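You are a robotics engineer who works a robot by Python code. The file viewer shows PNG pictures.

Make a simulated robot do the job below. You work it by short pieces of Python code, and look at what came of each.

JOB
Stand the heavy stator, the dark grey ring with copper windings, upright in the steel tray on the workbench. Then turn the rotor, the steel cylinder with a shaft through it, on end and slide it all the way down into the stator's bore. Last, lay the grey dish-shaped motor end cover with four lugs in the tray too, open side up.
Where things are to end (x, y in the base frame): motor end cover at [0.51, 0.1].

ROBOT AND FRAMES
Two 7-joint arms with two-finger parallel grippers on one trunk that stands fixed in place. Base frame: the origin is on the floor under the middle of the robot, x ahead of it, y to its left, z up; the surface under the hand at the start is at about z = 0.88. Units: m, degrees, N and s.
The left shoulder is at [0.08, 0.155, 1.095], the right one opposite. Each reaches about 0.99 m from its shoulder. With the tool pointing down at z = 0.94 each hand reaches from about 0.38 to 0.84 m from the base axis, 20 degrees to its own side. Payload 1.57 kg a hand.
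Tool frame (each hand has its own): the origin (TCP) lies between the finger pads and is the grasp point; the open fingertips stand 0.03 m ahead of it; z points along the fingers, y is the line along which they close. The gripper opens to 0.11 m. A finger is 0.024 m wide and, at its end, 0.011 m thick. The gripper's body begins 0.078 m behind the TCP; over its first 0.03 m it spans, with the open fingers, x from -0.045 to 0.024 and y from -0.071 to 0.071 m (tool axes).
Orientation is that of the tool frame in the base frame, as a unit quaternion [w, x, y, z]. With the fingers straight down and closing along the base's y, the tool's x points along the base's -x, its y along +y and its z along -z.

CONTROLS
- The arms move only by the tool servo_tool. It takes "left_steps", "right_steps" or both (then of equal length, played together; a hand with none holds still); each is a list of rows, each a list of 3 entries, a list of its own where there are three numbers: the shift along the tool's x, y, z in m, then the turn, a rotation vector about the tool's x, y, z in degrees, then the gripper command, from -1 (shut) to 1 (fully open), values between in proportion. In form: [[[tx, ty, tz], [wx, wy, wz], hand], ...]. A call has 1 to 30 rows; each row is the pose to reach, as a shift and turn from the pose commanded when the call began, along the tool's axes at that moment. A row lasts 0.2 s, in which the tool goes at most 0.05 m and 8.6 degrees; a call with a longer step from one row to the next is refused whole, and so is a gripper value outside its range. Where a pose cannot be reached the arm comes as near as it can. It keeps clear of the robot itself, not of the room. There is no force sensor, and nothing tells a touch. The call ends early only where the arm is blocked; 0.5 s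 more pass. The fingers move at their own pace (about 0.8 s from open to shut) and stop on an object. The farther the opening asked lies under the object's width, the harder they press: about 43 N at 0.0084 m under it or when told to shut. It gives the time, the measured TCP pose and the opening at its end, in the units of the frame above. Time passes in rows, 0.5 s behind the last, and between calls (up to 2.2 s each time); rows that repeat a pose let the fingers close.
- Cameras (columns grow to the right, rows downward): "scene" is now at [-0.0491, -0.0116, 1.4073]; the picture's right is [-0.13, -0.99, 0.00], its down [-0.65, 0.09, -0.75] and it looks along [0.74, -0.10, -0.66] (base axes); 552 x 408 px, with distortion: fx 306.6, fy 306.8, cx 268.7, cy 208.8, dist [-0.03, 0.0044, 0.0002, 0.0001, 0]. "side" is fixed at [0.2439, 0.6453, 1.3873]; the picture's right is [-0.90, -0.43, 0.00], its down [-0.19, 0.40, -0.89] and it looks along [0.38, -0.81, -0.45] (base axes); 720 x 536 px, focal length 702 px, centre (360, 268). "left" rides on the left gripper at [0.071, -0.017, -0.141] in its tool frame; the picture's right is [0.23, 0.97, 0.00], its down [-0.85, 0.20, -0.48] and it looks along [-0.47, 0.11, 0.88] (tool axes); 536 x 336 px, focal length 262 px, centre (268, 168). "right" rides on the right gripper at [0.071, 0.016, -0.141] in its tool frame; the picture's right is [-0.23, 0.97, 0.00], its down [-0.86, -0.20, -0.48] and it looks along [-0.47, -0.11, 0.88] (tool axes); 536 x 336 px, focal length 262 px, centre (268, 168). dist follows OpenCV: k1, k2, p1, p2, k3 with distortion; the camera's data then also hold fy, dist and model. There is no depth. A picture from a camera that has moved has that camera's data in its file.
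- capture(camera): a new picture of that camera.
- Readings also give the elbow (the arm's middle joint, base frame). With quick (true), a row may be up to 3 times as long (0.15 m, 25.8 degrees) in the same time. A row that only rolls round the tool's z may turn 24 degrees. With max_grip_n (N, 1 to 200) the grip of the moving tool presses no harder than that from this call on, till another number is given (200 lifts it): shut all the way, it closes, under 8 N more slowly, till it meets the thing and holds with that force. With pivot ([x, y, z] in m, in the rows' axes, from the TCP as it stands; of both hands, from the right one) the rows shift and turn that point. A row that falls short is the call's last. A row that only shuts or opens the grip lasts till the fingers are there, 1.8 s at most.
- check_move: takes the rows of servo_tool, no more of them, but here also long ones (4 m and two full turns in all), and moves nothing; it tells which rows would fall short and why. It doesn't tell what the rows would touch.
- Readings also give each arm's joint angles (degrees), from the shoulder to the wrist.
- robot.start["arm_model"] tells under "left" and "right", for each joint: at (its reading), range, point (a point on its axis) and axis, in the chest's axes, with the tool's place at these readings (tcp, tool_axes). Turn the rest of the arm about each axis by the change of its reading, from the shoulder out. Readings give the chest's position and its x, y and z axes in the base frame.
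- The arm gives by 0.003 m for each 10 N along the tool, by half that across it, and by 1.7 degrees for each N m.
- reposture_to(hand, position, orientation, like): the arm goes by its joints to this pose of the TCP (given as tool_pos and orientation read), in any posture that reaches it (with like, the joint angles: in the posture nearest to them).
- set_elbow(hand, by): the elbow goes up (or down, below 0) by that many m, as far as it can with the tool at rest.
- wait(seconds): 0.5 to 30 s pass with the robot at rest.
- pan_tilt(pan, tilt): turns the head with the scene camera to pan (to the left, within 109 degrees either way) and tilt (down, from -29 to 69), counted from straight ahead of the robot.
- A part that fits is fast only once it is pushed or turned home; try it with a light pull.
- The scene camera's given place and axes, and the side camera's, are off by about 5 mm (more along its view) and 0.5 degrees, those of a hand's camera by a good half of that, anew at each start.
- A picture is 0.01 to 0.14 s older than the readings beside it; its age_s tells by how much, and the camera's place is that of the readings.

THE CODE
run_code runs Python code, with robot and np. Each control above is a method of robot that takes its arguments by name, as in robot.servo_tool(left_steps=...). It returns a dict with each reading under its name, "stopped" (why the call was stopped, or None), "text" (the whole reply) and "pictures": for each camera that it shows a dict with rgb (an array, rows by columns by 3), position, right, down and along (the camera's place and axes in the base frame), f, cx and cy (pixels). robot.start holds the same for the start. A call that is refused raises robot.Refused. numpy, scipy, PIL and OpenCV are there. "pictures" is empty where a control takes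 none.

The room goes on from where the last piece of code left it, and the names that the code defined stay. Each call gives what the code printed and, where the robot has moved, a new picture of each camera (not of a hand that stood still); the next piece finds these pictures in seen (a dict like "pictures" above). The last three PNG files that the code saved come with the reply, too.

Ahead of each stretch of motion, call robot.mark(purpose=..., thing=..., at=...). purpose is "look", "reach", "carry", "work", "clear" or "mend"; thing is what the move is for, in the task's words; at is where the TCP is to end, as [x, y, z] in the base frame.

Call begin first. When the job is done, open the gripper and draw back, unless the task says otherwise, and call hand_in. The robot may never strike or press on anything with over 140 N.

Request:
begin()

```text
The code runs in /workdir/runs/start0.
time: 0.0
left_tool_pos: [0.5787, 0.1771, 1.1321]
left_orientation: [-0.001, 0.0, 1.0, -0.001]
left_opening: 0.1099
left_joint angles: [-5.7, 17.6, -3.8, 91.9, -8.5, 70.9, 4.8]
left_elbow: [0.2366, 0.1998, 1.454]
right_tool_pos: [0.6472, -0.2625, 1.1562]
right_orientation: [0.0, 0.0, 1.0, 0.0]
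right_opening: 0.1101
right_joint angles: [5.3, 27.5, -0.9, 70.6, -8.8, 80.9, -4.7]
right_elbow: [0.2959, -0.2284, 1.419]
chest position: [0.0833, -0.0003, 1.0961]
chest axes: [[1.0, 0.0, -0.0034], [0.0, 1.0, 0.0002], [0.0034, -0.0002, 1.0]]
head pan, tilt: [-7.5, 41.2]
at 0 s; pictures: scene, right, left, side
```

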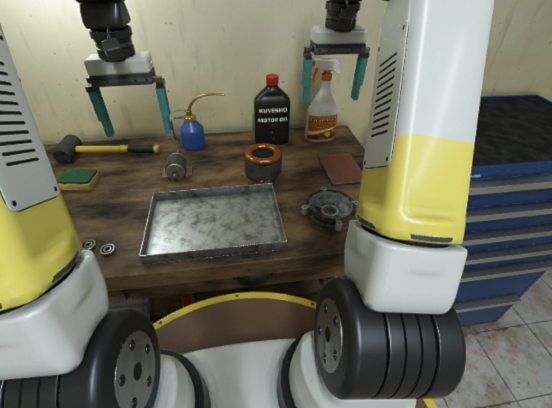

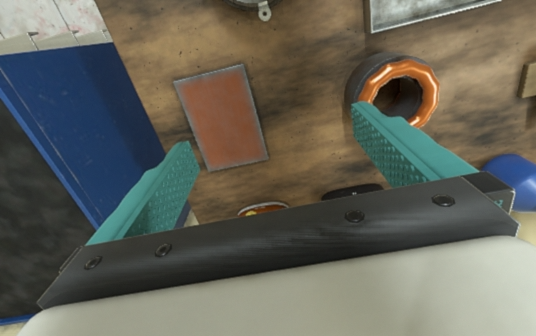

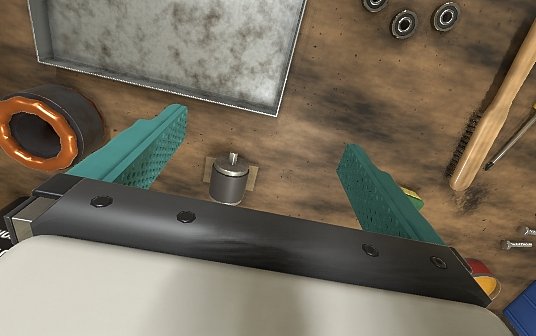

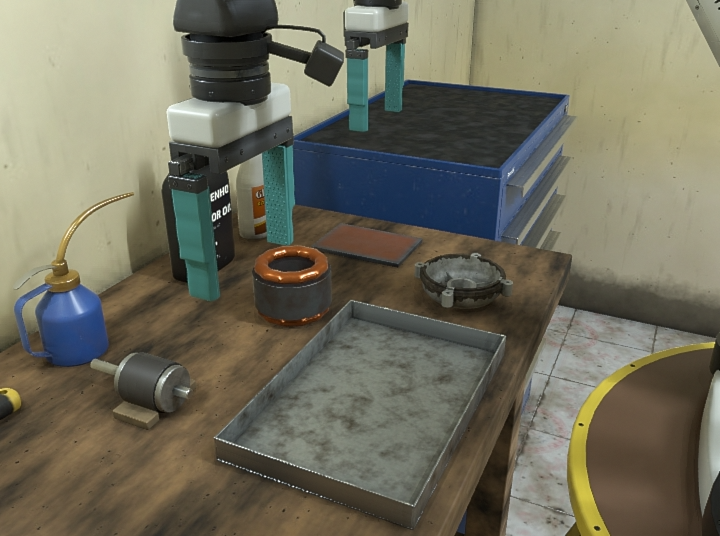

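```python
import numpy as np, cv2
from PIL import Image
from scipy.spatial.transform import Rotation as R
S=robot.start
print(S.keys())
for k,v in S['pictures'].items():
    print(k,{a:(b if a!='rgb' else b.shape) for a,b in v.items()})
print(S['arm_model'])
def crop(pic,x0,y0,x1,y1,s,name,grid=True):
    im=pic['rgb'][y0:y1,x0:x1]
    im=cv2.resize(im,None,fx=s,fy=s,interpolation=cv2.INTER_CUBIC).copy()
    if grid:
        st=10 if (x1-x0)<=160 else 20
        for x in range((x0//st+1)*st,x1,st):
            X=int((x-x0+0.5)*s); cv2.line(im,(X,0),(X,8),(255,255,0),1); cv2.putText(im,str(x),(X-12,20),0,0.35,(255,255,0),1)
        for y in range((y0//st+1)*st,y1,st):
            Y=int((y-y0+0.5)*s); cv2.line(im,(0,Y),(8,Y),(255,255,0),1); cv2.putText(im,str(y),(10,Y+4),0,0.35,(255,255,0),1)
    Image.fromarray(im).save(name)
P0=S['pictures']
crop(P0['side'],70,330,230,450,6,'a.png')
crop(P0['side'],230,220,390,340,6,'b.png')
crop(P0['side'],390,220,550,340,6,'c.png')
```

```text
dict_keys(['stopped', 'text', 'time', 'left_tool_pos', 'left_orientation', 'left_opening', 'left_joint angles', 'left_elbow', 'right_tool_pos', 'right_orientation', 'right_opening', 'right_joint angles', 'right_elbow', 'chest position', 'chest axes', 'head pan, tilt', 'pictures', 'arm_model'])
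scene {'position': array([-0.0491, -0.0116,  1.4073]), 'right': array([-1.308e-01, -9.914e-01,  3.000e-04]), 'down': array([-0.6549,  0.0862, -0.7508]), 'along': array([ 0.7443, -0.0984, -0.6606]), 'f': 306.6, 'cx': 268.7, 'cy': 208.8, 'fy': 306.8, 'dist': array([-0.03  ,  0.0044,  0.0002,  0.0001,  0.    ]), 'model': 'radial', 'age_s': 0.019, 'rgb': (408, 552, 3)}
right {'position': array([ 0.5756, -0.2454,  1.2967]), 'right': array([2.264e-01, 9.740e-01, 5.000e-04]), 'down': array([ 0.8561, -0.1992,  0.4768]), 'along': array([ 0.4646, -0.1075, -0.8789]), 'f': 262.2, 'cx': 268.0, 'cy': 168.0, 'age_s': 0.03, 'rgb': (336, 536, 3)}
left {'position': array([0.5073, 0.1597, 1.2728]), 'right': array([-2.264e-01,  9.741e-01, -6.000e-04]), 'down': array([0.8548, 0.1989, 0.4794]), 'along': array([ 0.467 ,  0.1081, -0.8776]), 'f': 262.2, 'cx': 268.0, 'cy': 168.0, 'age_s': 0.037, 'rgb': (336, 536, 3)}
side {'position': array([0.2439, 0.6453, 1.3873]), 'right': array([-0.9036, -0.4283,  0.    ]), 'down': array([-0.1912,  0.4035, -0.8948]), 'along': array([ 0.3833, -0.8086, -0.4465]), 'f': 701.5, 'cx': 360.0, 'cy': 268.0, 'age_s': 0.026, 'rgb': (536, 720, 3)}
{'left': {'at': [-5.66, 17.57, -3.84, 91.91, -8.48, 70.94, 4.78], 'range': [[-129.0, 129.0], [-84.0, 118.0], [-147.0, 147.0], [2.0, 147.0], [-164.0, 164.0], [-115.0, 115.0], [-172.0, 172.0]], 'point': [[-0.0032, 0.1313, -0.1477], [-0.0037, 0.1552, 0.0004], [0.0313, 0.1696, 0.1118], [0.1496, 0.2004, 0.3606], [0.2673, 0.1963, 0.3609], [0.4905, 0.1776, 0.2849], [0.4909, 0.1776, 0.215]], 'axis': [[-0.0033, 0.1595, 0.9872], [0.0991, 0.9824, -0.1584], [-0.2971, -0.1227, -0.9469], [0.0353, 0.9896, -0.1393], [-0.9437, 0.0789, 0.3212], [0.0834, 0.9965, 0.0003], [-0.0057, 0.0002, 1.0]], 'slides': [False, False, False, False, False, False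, False], 'tcp': [0.4919, 0.1776, 0.042], 'tool_axes': [[-1.0, 0.0001, -0.0057], [0.0001, 1.0, -0.0002], [0.0057, -0.0002, -1.0]]}, 'right': {'at': [5.27, 27.49, -0.87, 70.59, -8.81, 80.9, -4.72], 'range': [[-129.0, 129.0], [-84.0, 118.0], [-147.0, 147.0], [2.0, 147.0], [-164.0, 164.0], [-115.0, 115.0], [-172.0, 172.0]], 'point': [[-0.0032, -0.1309, -0.1477], [-0.0037, -0.1548, 0.0004], [0.05, -0.1763, 0.1028], [0.2094, -0.2274, 0.3238], [0.3243, -0.2429, 0.3445], [0.5573, -0.2621, 0.3086], [0.5577, -0.2622, 0.2386]], 'axis': [[0.0033, 0.1591, -0.9872], [0.0913, 0.9831, 0.1588], [0.4566, -0.183, 0.8706], [0.1047, 0.9829, 0.1517], [0.985, -0.0815, -0.152], [0.0825, 0.9966, 0.0002], [0.0062, -0.0003, -1.0]], 'slides': [False, False, False, False, False, False, False], 'tcp': [0.5588, -0.2622, 0.0656], 'tool_axes': [[-1.0, 0.0002, -0.0062], [0.0002, 1.0, -0.0003], [0.0062, -0.0003, -1.0]]}}
at 0 s; pictures: a.png, b.png, c.png
```

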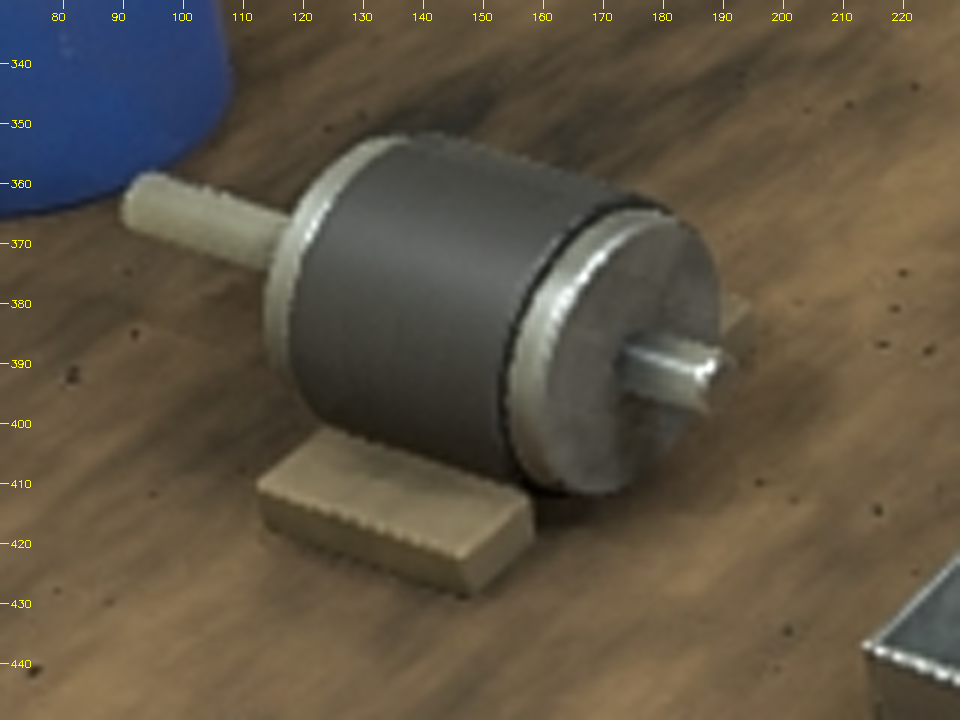

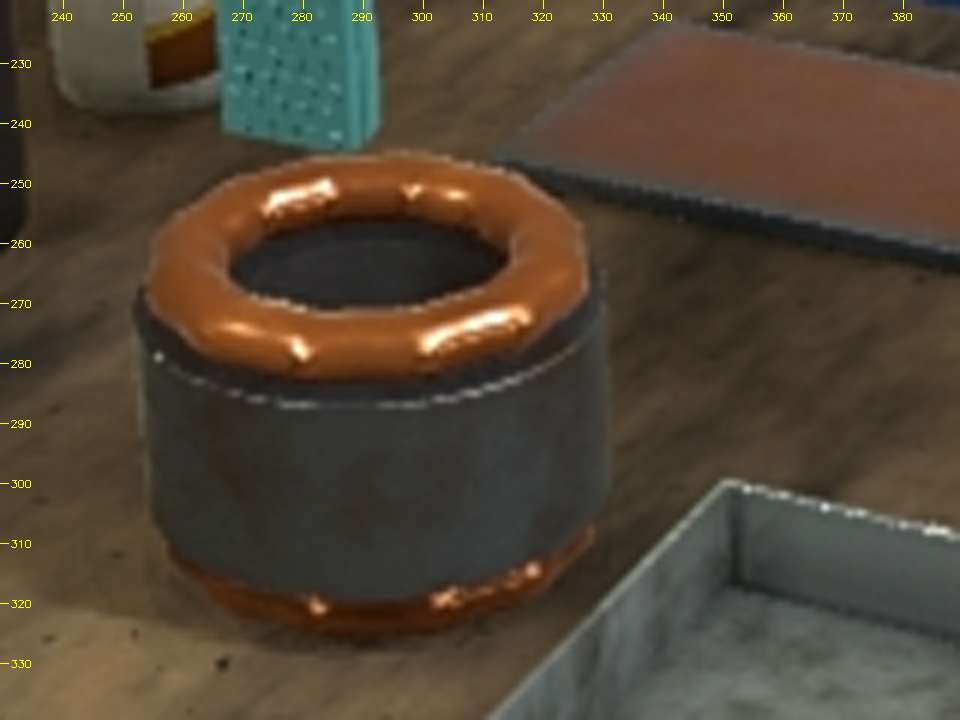

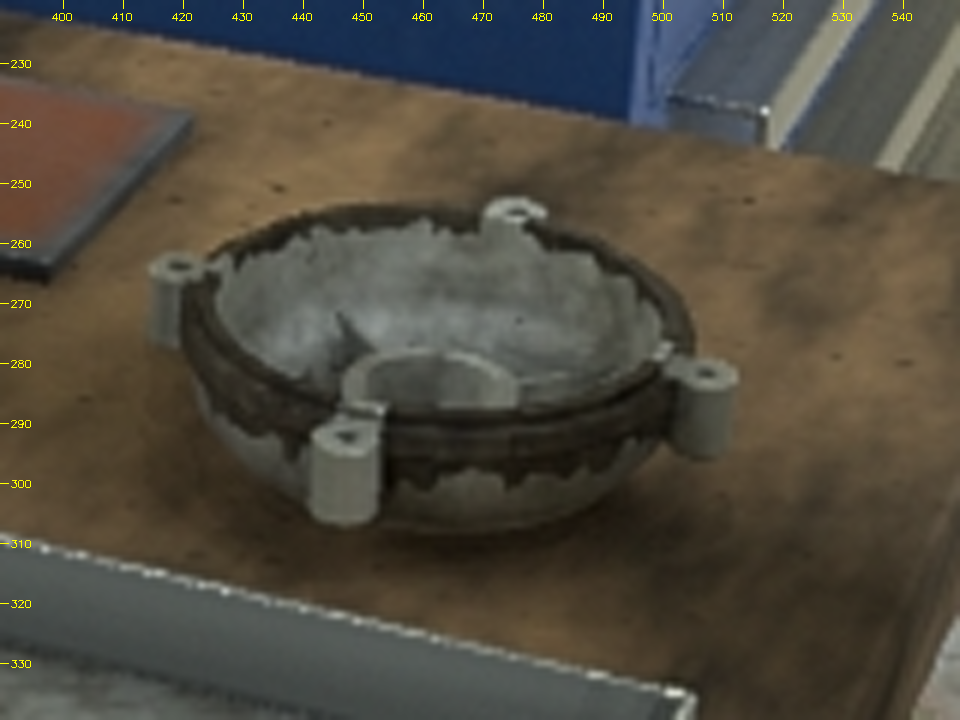

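```python
crop(P0['scene'],130,130,290,270,6,'a.png')
crop(P0['scene'],230,130,390,250,6,'b.png')
crop(P0['left'],170,120,290,220,8,'c.png')
```

```text
at 0 s; pictures: a.png, b.png, c.png
```

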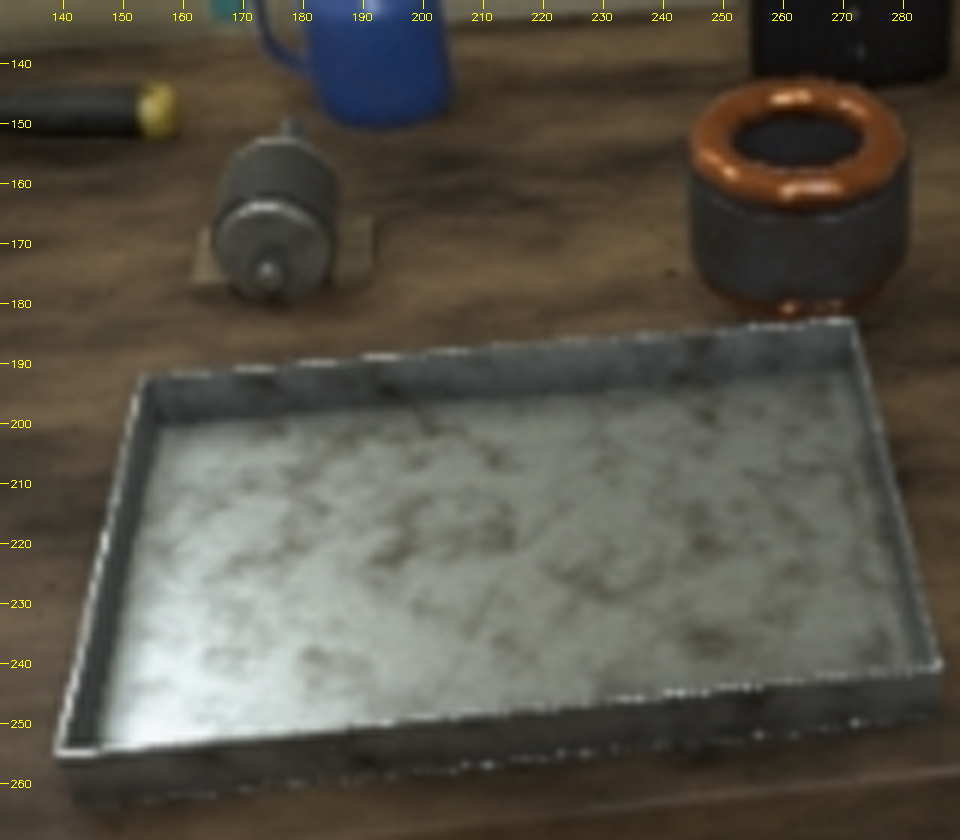

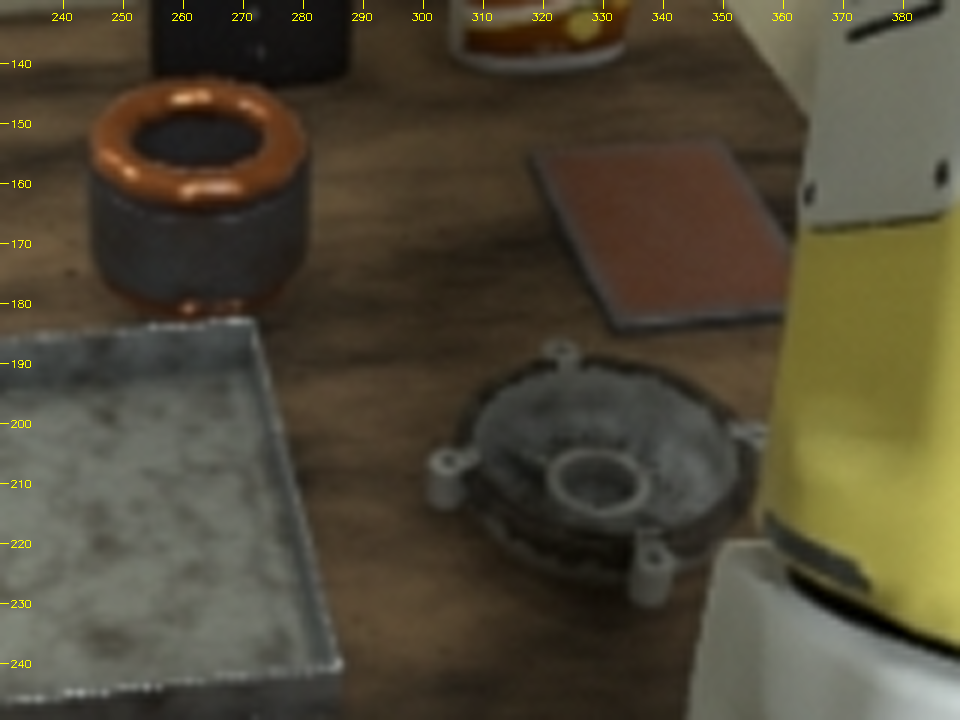

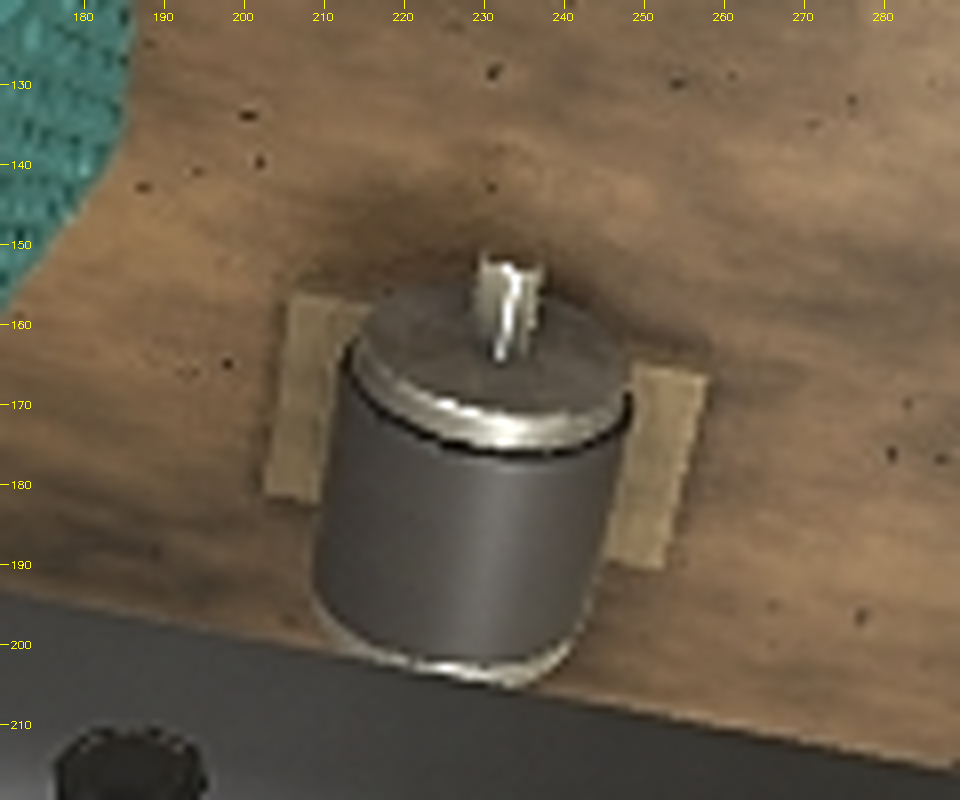

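```python
crop(P0['left'],0,50,140,190,6,'a.png')
crop(P0['right'],320,0,480,140,6,'b.png')
crop(P0['side'],200,280,520,536,3,'c.png')
```

```text
at 0 s; pictures: a.png, b.png, c.png
```

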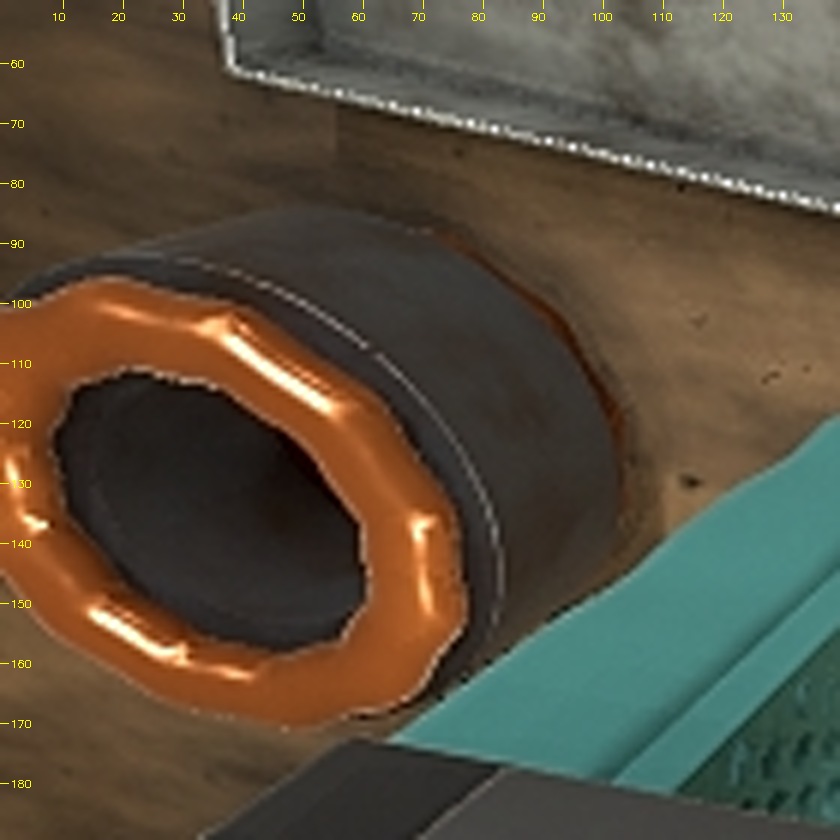

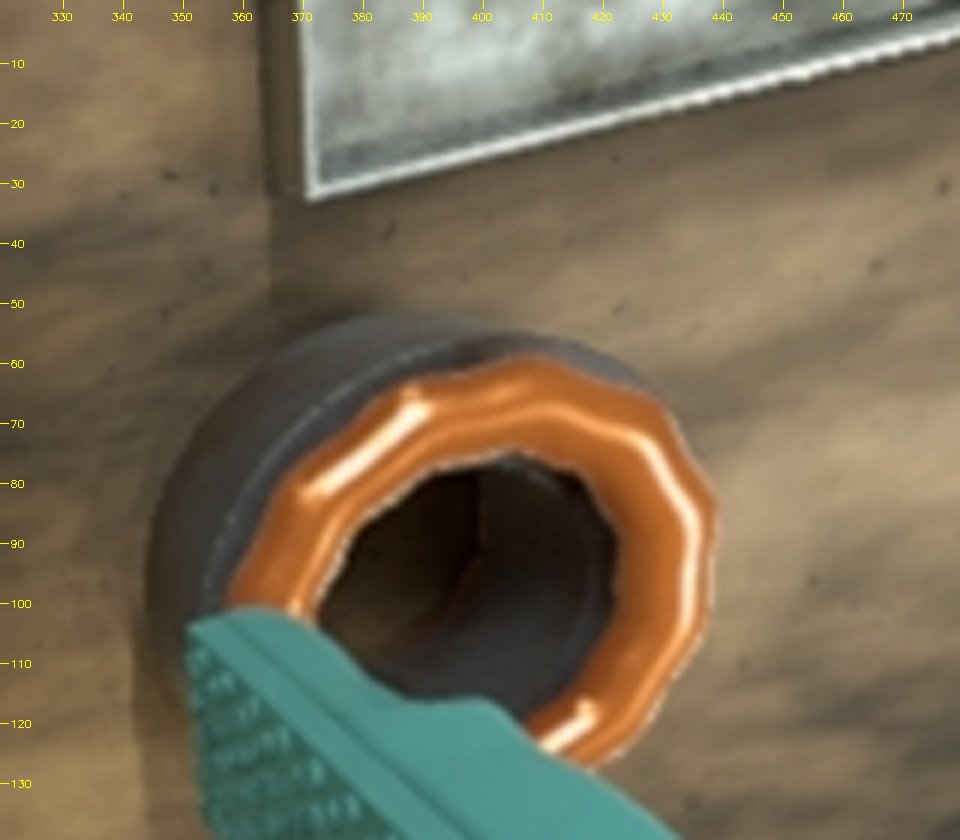

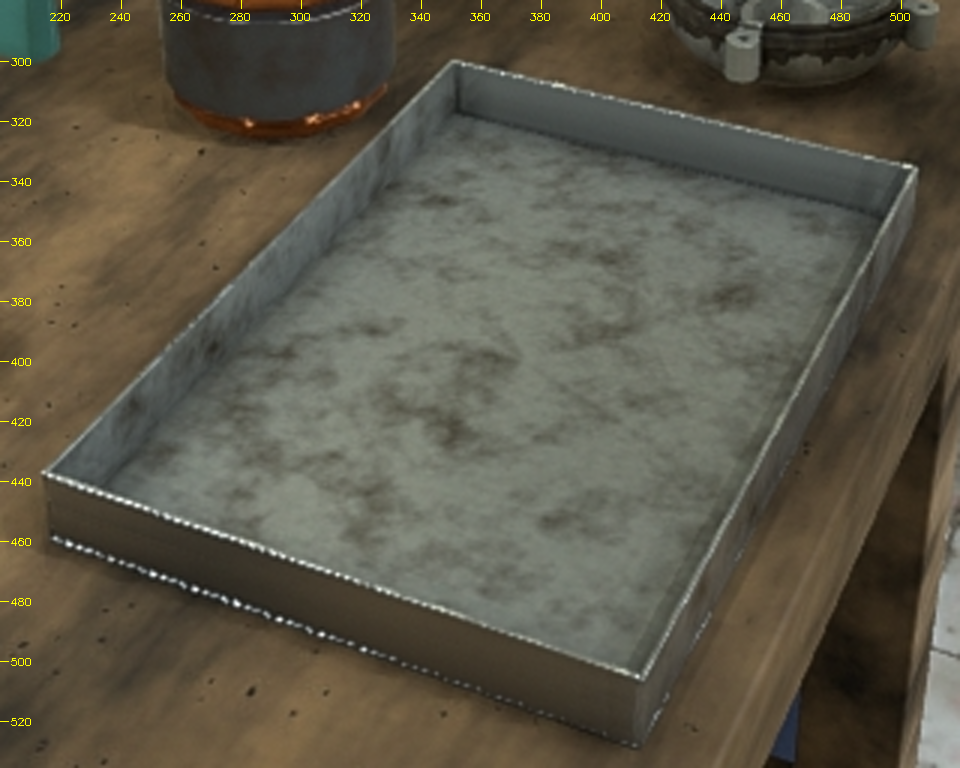

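```python
def ray(p,u,v):
    u+=0.5;v+=0.5
    if 'dist' in p:
        u-=0.5;v-=0.5
        K=np.array([[p['f'],0,p['cx']],[0,p['fy'],p['cy']],[0,0,1]])
        x,y=cv2.undistortPoints(np.array([[[u,v]]],float),K,p['dist'])[0,0]
    else:
        x=(u-p['cx'])/p['f'];y=(v-p['cy'])/p['f']
    d=p['along']+x*p['right']+y*p['down']
    return np.array(p['position'],float),d/np.linalg.norm(d)
def proj(p,X):
    X=np.atleast_2d(X)-p['position']
    z=X@p['along'];x=X@p['right']/z;y=X@p['down']/z
    if 'dist' in p:
        k1,k2,p1,p2,k3=p['dist'];r2=x*x+y*y
        f=1+k1*r2+k2*r2*r2+k3*r2**3
        x,y=x*f+2*p1*x*y+p2*(r2+2*x*x),y*f+p1*(r2+2*y*y)+2*p2*x*y
        return np.c_[p['f']*x+p['cx'],p['fy']*y+p['cy']]
    return np.c_[p['f']*x+p['cx']-0.5,p['f']*y+p['cy']-0.5]
def onz(p,u,v,z):
    o,d=ray(p,u,v);return o+d*(z-o[2])/d[2]
def tri(obs):
    A=np.zeros((3,3));b=np.zeros(3);rs=[]
    for p,u,v in obs:
        o,d=ray(p,u,v);M=np.eye(3)-np.outer(d,d);A+=M;b+=M@o;rs.append((o,M))
    X=np.linalg.solve(A,b)
    return X.round(4),[round(float(np.linalg.norm(M@(X-o)))*1000,1) for o,M in rs]
np.set_printoptions(precision=4,suppress=True,linewidth=150)
sd,sc,lf,rt=P0['side'],P0['scene'],P0['left'],P0['right']
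pts={'trayFL':[(sd,214.3,437),(sc,153.5,192.5),(lf,277,116)],
'trayFR':[(sd,351,300),(sc,271.5,183),(lf,38.3,61),(rt,371.3,32.3)],
'trayNR':[(sd,504.5,335.5),(sc,286,240.3)],
'trayNL':[(sd,413,505.5),(sc,139.5,254.7)],
'trayNLb':[(sd,412,528),(sc,142,263.5)],
'A':[(sd,419.5,263.7),(sc,323,188),(rt,264.5,13)],
'B':[(sd,447.7,292),(sc,304.3,206.3)],
'C':[(sd,507.5,281.3),(sc,338.5,222.3)],
'D':[(sd,475.5,254.7),(sc,355,201.5)],
'shaftN':[(sd,187,393),(sc,174.3,175.5),(lf,233.5,151)],
'chockNL':[(sd,147.5,422.5),(lf,258,166.5),(sc,161.7,176)],
'chockFL':[(sd,112.5,410.3),(lf,252.5,190.5)],
'speck':[(sd,266.7,330),(lf,114.5,129.7),(sc,241.5,175)],
'statTop':[(sd,291,264),(sc,262.6,153),(lf,34,134),(rt,397,97)],
'pad1':[(sd,421.5,239),(rt,173.5,81)],
'pad2':[(sd,397.5,264),(rt,244.5,63.5),(sc,332,183)],
}
for k,v in pts.items(): print(k,*tri(v))
crop(rt,150,0,310,120,6,'a.png')
crop(lf,230,0,390,130,6,'b.png')
```

```text
trayFL [0.6152 0.2017 0.913 ] [3.0, 4.3, 3.3]
trayFR [ 0.6141 -0.1124  0.9141] [2.8, 6.3, 3.1, 3.2]
trayNR [ 0.3991 -0.1093  0.9166] [2.1, 2.1]
trayNL [0.4    0.2019 0.9138] [1.5, 1.5]
trayNLb [0.399  0.2034 0.8873] [2.1, 2.1]
A [ 0.5635 -0.2411  0.9223] [3.3, 6.1, 5.0]
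B [ 0.4955 -0.1706  0.9255] [2.6, 2.6]
C [ 0.4292 -0.2352  0.9266] [2.4, 2.4]
D [ 0.4948 -0.2973  0.9275] [2.8, 2.8]
shaftN [0.6842 0.1535 0.914 ] [4.3, 5.1, 6.2]
chockNL [0.7098 0.1955 0.8965] [1.8, 4.9, 4.2]
chockFL [0.7627 0.1923 0.8921] [2.3, 2.3]
speck [ 0.7004 -0.033   0.8887] [3.3, 5.2, 5.0]
statTop [ 0.695  -0.0978  0.959 ] [5.3, 5.4, 4.3, 4.8]
pad1 [ 0.6173 -0.397   0.8924] [2.4, 2.4]
pad2 [ 0.6169 -0.2842  0.8933] [1.5, 4.5, 4.8]
at 0 s; pictures: a.png, b.png
```

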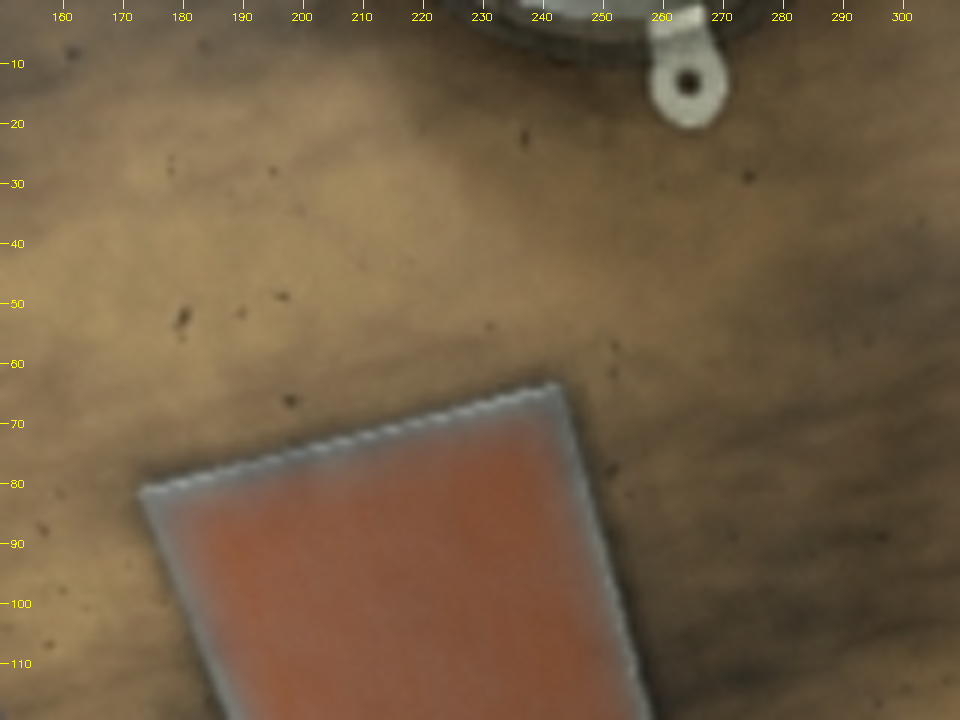

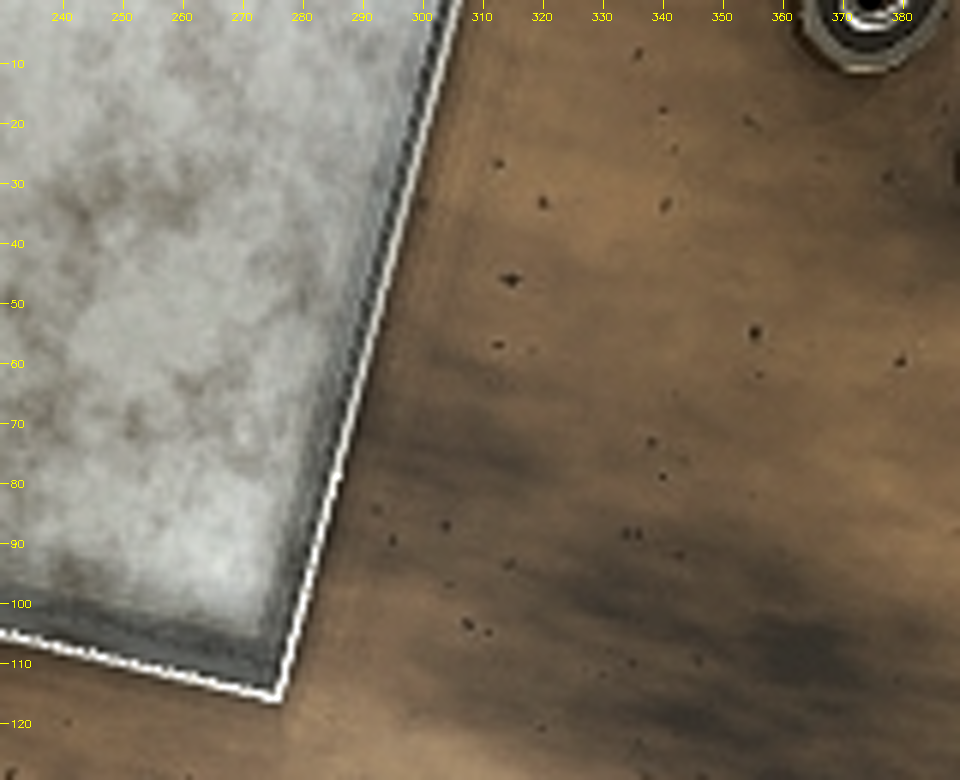

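```python
def pose(r,h):
    q=r[h+'_orientation'];return np.array(r[h+'_tool_pos'],float),R.from_quat([q[1],q[2],q[3],q[0]]).as_matrix()
def tipcorners(r,h):
    p,M=pose(r,h);w=r[h+'_opening']/2
    out={}
    for sy in(-1,1):
        for sx in(-1,1):
            for o in (0,1):
                out[(sx,sy,o)]=p+M@np.array([sx*0.012,sy*(w+o*0.011),0.03])
    return out
def show(pic,box,s,name,pts=(),lines=(),col=(255,0,0)):
    x0,y0,x1,y1=box
    crop(pic,x0,y0,x1,y1,s,name)
    im=np.array(Image.open(name))
    f=lambda X:((proj(pic,X)-[x0,y0]+0.5)*s)
    for X in pts:
        for u,v in f(X): cv2.circle(im,(int(u),int(v)),2,col,-1)
    for L in lines:
        cv2.polylines(im,[(f(L)*16).astype(np.int32)],False,(0,255,0),1,cv2.LINE_AA,4)
    Image.fromarray(im).save(name)
tl=np.array(list(tipcorners(S,'left').values()));tr=np.array(list(tipcorners(S,'right').values()))
show(sd,(170,200,310,310),7,'a.png',[tl])
show(sd,(330,60,420,140),10,'b.png',[tr])
show(sc,(80,70,380,150),4,'c.png',[tl,tr])
```

```text
at 0 s; pictures: a.png, b.png, c.png
```

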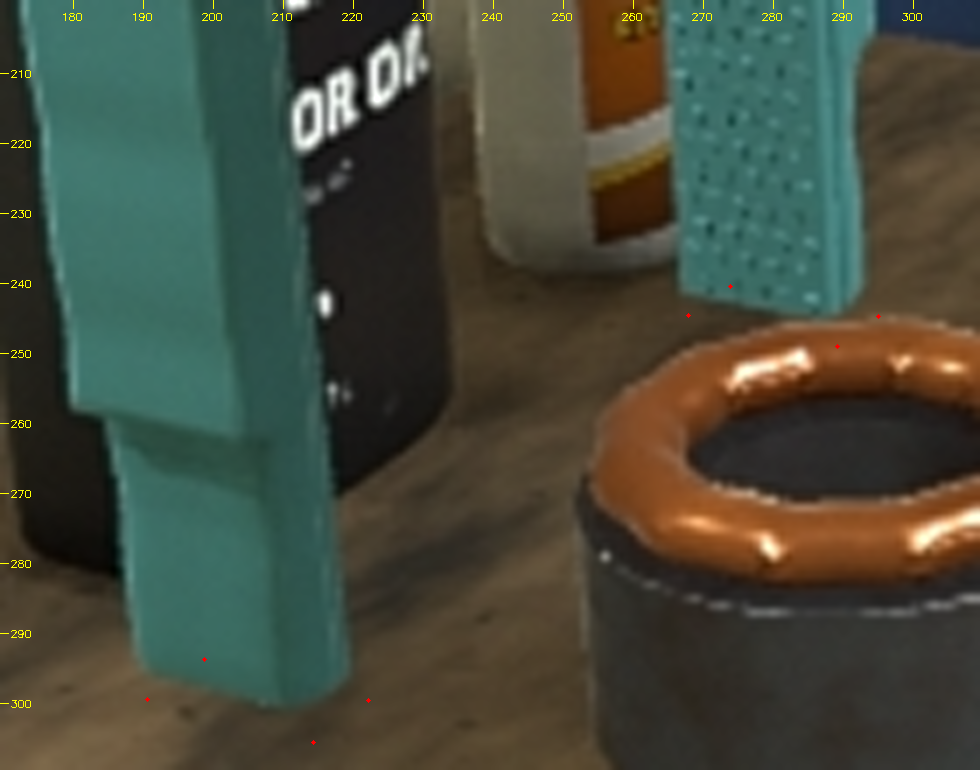

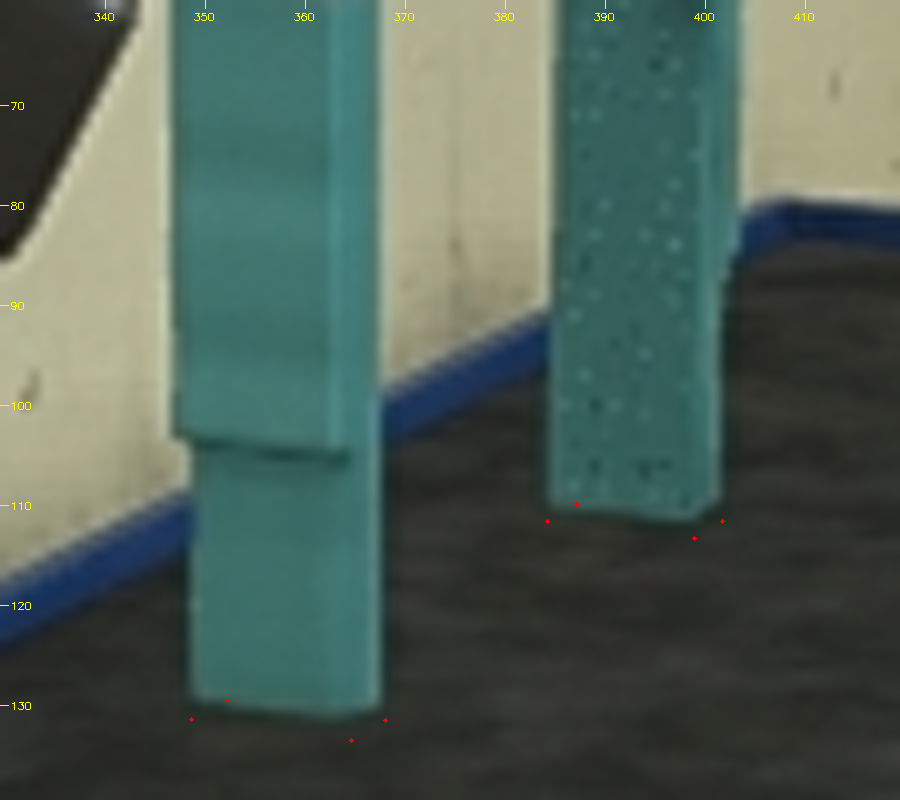

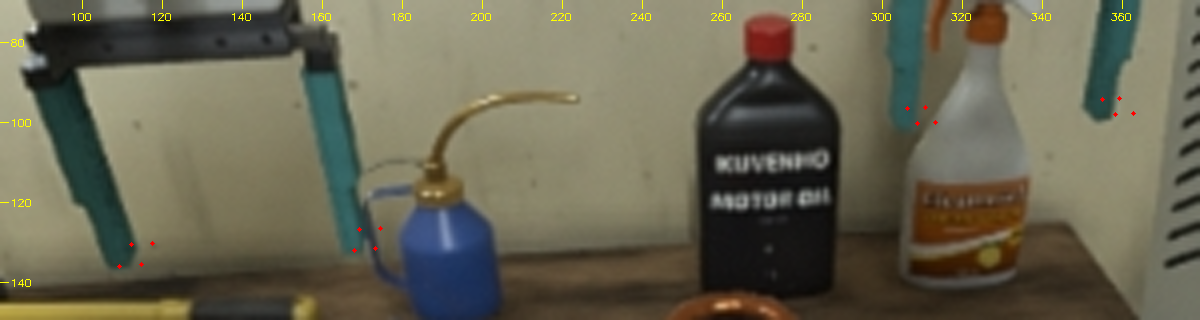

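```python
def ortho(p,z,xr=(0.33,0.95),yr=(-0.45,0.45),res=0.001):
    xs=np.arange(xr[1],xr[0],-res);ys=np.arange(yr[1],yr[0],-res)
    Y,X=np.meshgrid(ys,xs)
    W=np.c_[X.ravel(),Y.ravel(),np.full(X.size,z)]
    uv=proj(p,W).astype(np.float32)
    bad=((W-p['position'])@p['along'])<0.02
    uv[bad]=-100
    return cv2.remap(p['rgb'],uv[:,0].reshape(X.shape),uv[:,1].reshape(X.shape),cv2.INTER_CUBIC),xs,ys
O={k:ortho(P0[k],0.887)[0] for k in P0}
Image.fromarray(np.vstack([O['side'],O['scene']])).save('a.png')
Image.fromarray(np.vstack([O['left'],O['right']])).save('b.png')
```

```text
at 0 s; pictures: a.png, b.png
```

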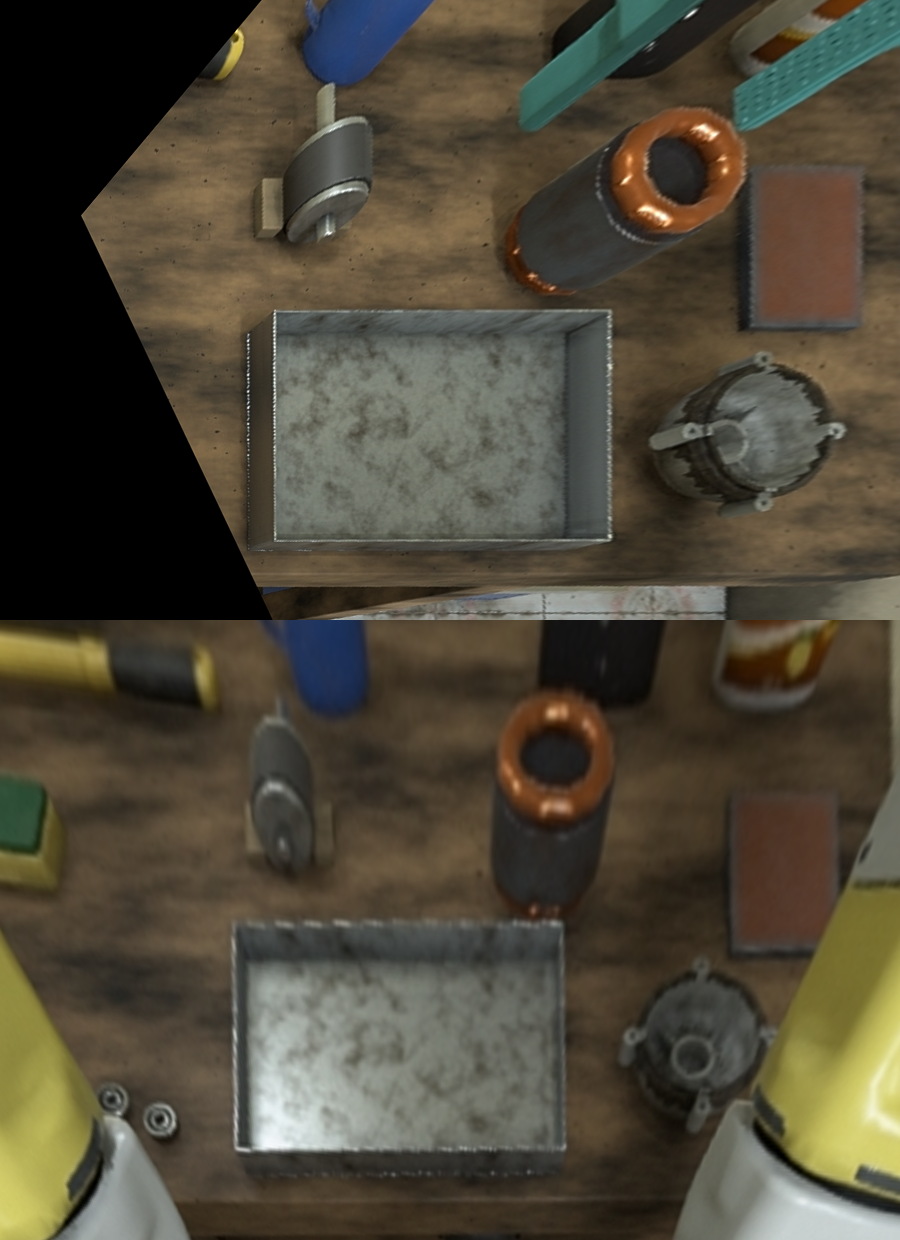

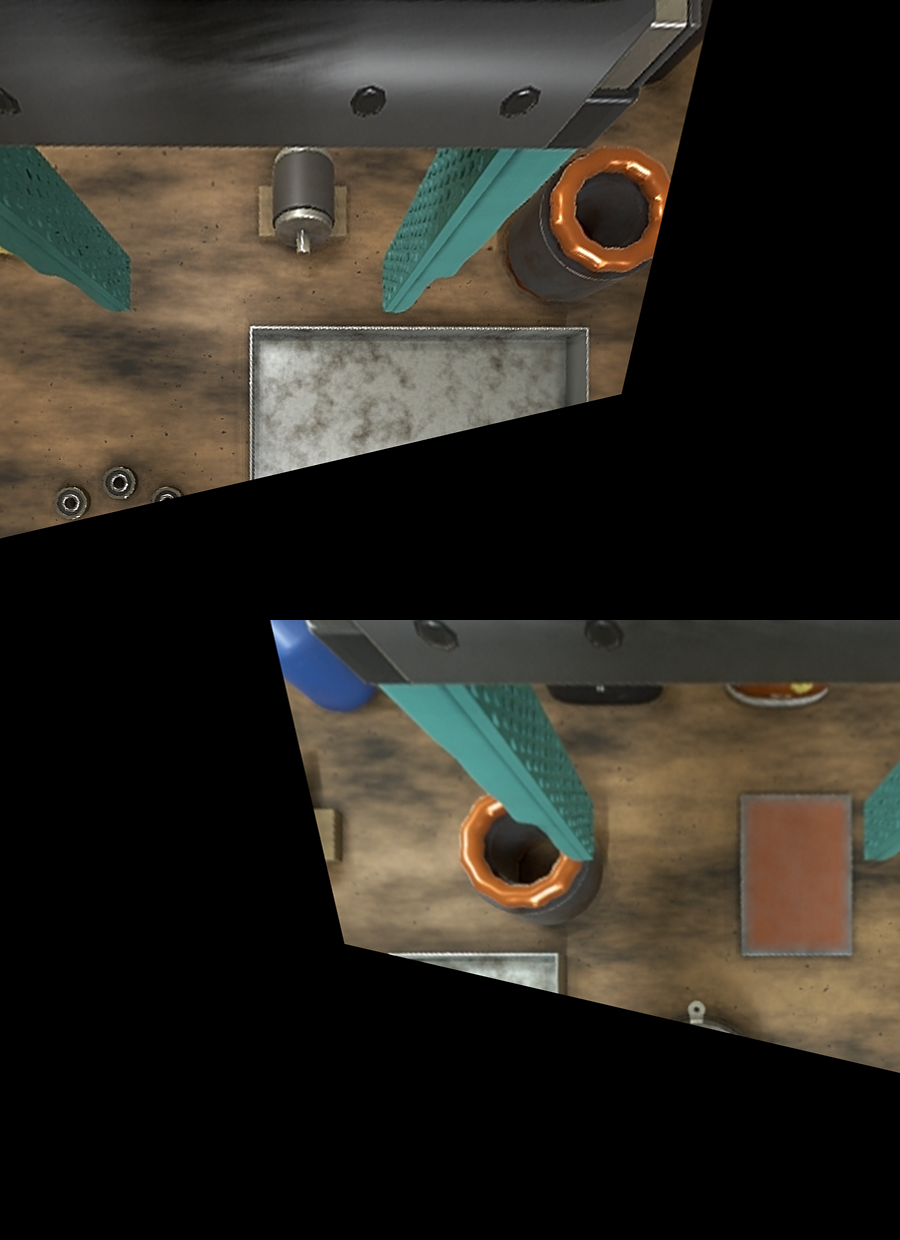

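```python
def show2(items,name):
    ims=[]
    for it in items:
        show(it[0],it[1],it[2],'t.png',*it[3:]);ims.append(np.array(Image.open('t.png')))
    H=max(i.shape[0] for i in ims)
    Image.fromarray(np.hstack([np.pad(i,((0,H-i.shape[0]),(0,4),(0,0))) for i in ims])).save(name)
    import os;os.remove('t.png')
show2([(lf,(150,90,200,150),10,[tl]),(lf,(325,130,375,190),10,[tl])],'a.png')
show2([(rt,(160,130,210,190),10,[tr]),(rt,(340,90,390,150),10,[tr])],'b.png')
show2([(sc,(98,118,124,144),12,[tl]),(sc,(156,115,182,141),12,[tl]),(sc,(295,85,321,111),12,[tr]),(sc,(343,83,369,109),12,[tr])],'c.png')
for h,p,r in(('left',lf,S),('right',rt,S)):
    for k,X in tipcorners(r,h).items(): print(h,k,proj(p,X)[0].round(1),proj(sc,X)[0].round(1))
```

```text
left (-1, -1, 0) [188.8 141.9] [169.4 126.9]
left (-1, -1, 1) [173.  138.6] [174.6 126.6]
left (1, -1, 0) [191.9 109.2] [168.2 132. ]
left (1, -1, 1) [175.1 105.5] [173.4 131.7]
left (-1, 1, 0) [336.4 172.5] [117.6 130.4]
left (-1, 1, 1) [350.1 175.3] [112.4 130.7]
left (1, 1, 0) [348.2 143.8] [114.8 135.7]
left (1, 1, 1) [362.8 147. ] [109.5 136. ]
right (-1, -1, 0) [198.9 173.7] [355.   94.3]
right (-1, -1, 1) [185.  176.6] [359.4  94.1]
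right (1, -1, 0) [187. 145.] [358.5  98.1]
right (1, -1, 1) [172.5 148.2] [362.9  97.9]
right (-1, 1, 0) [346.8 143. ] [311.   96.3]
right (-1, 1, 1) [362.6 139.7] [306.5  96.5]
right (1, 1, 0) [343.6 110.3] [313.4 100.2]
right (1, 1, 1) [360.5 106.6] [308.8 100.4]
at 0 s; pictures: a.png, b.png, c.png
```

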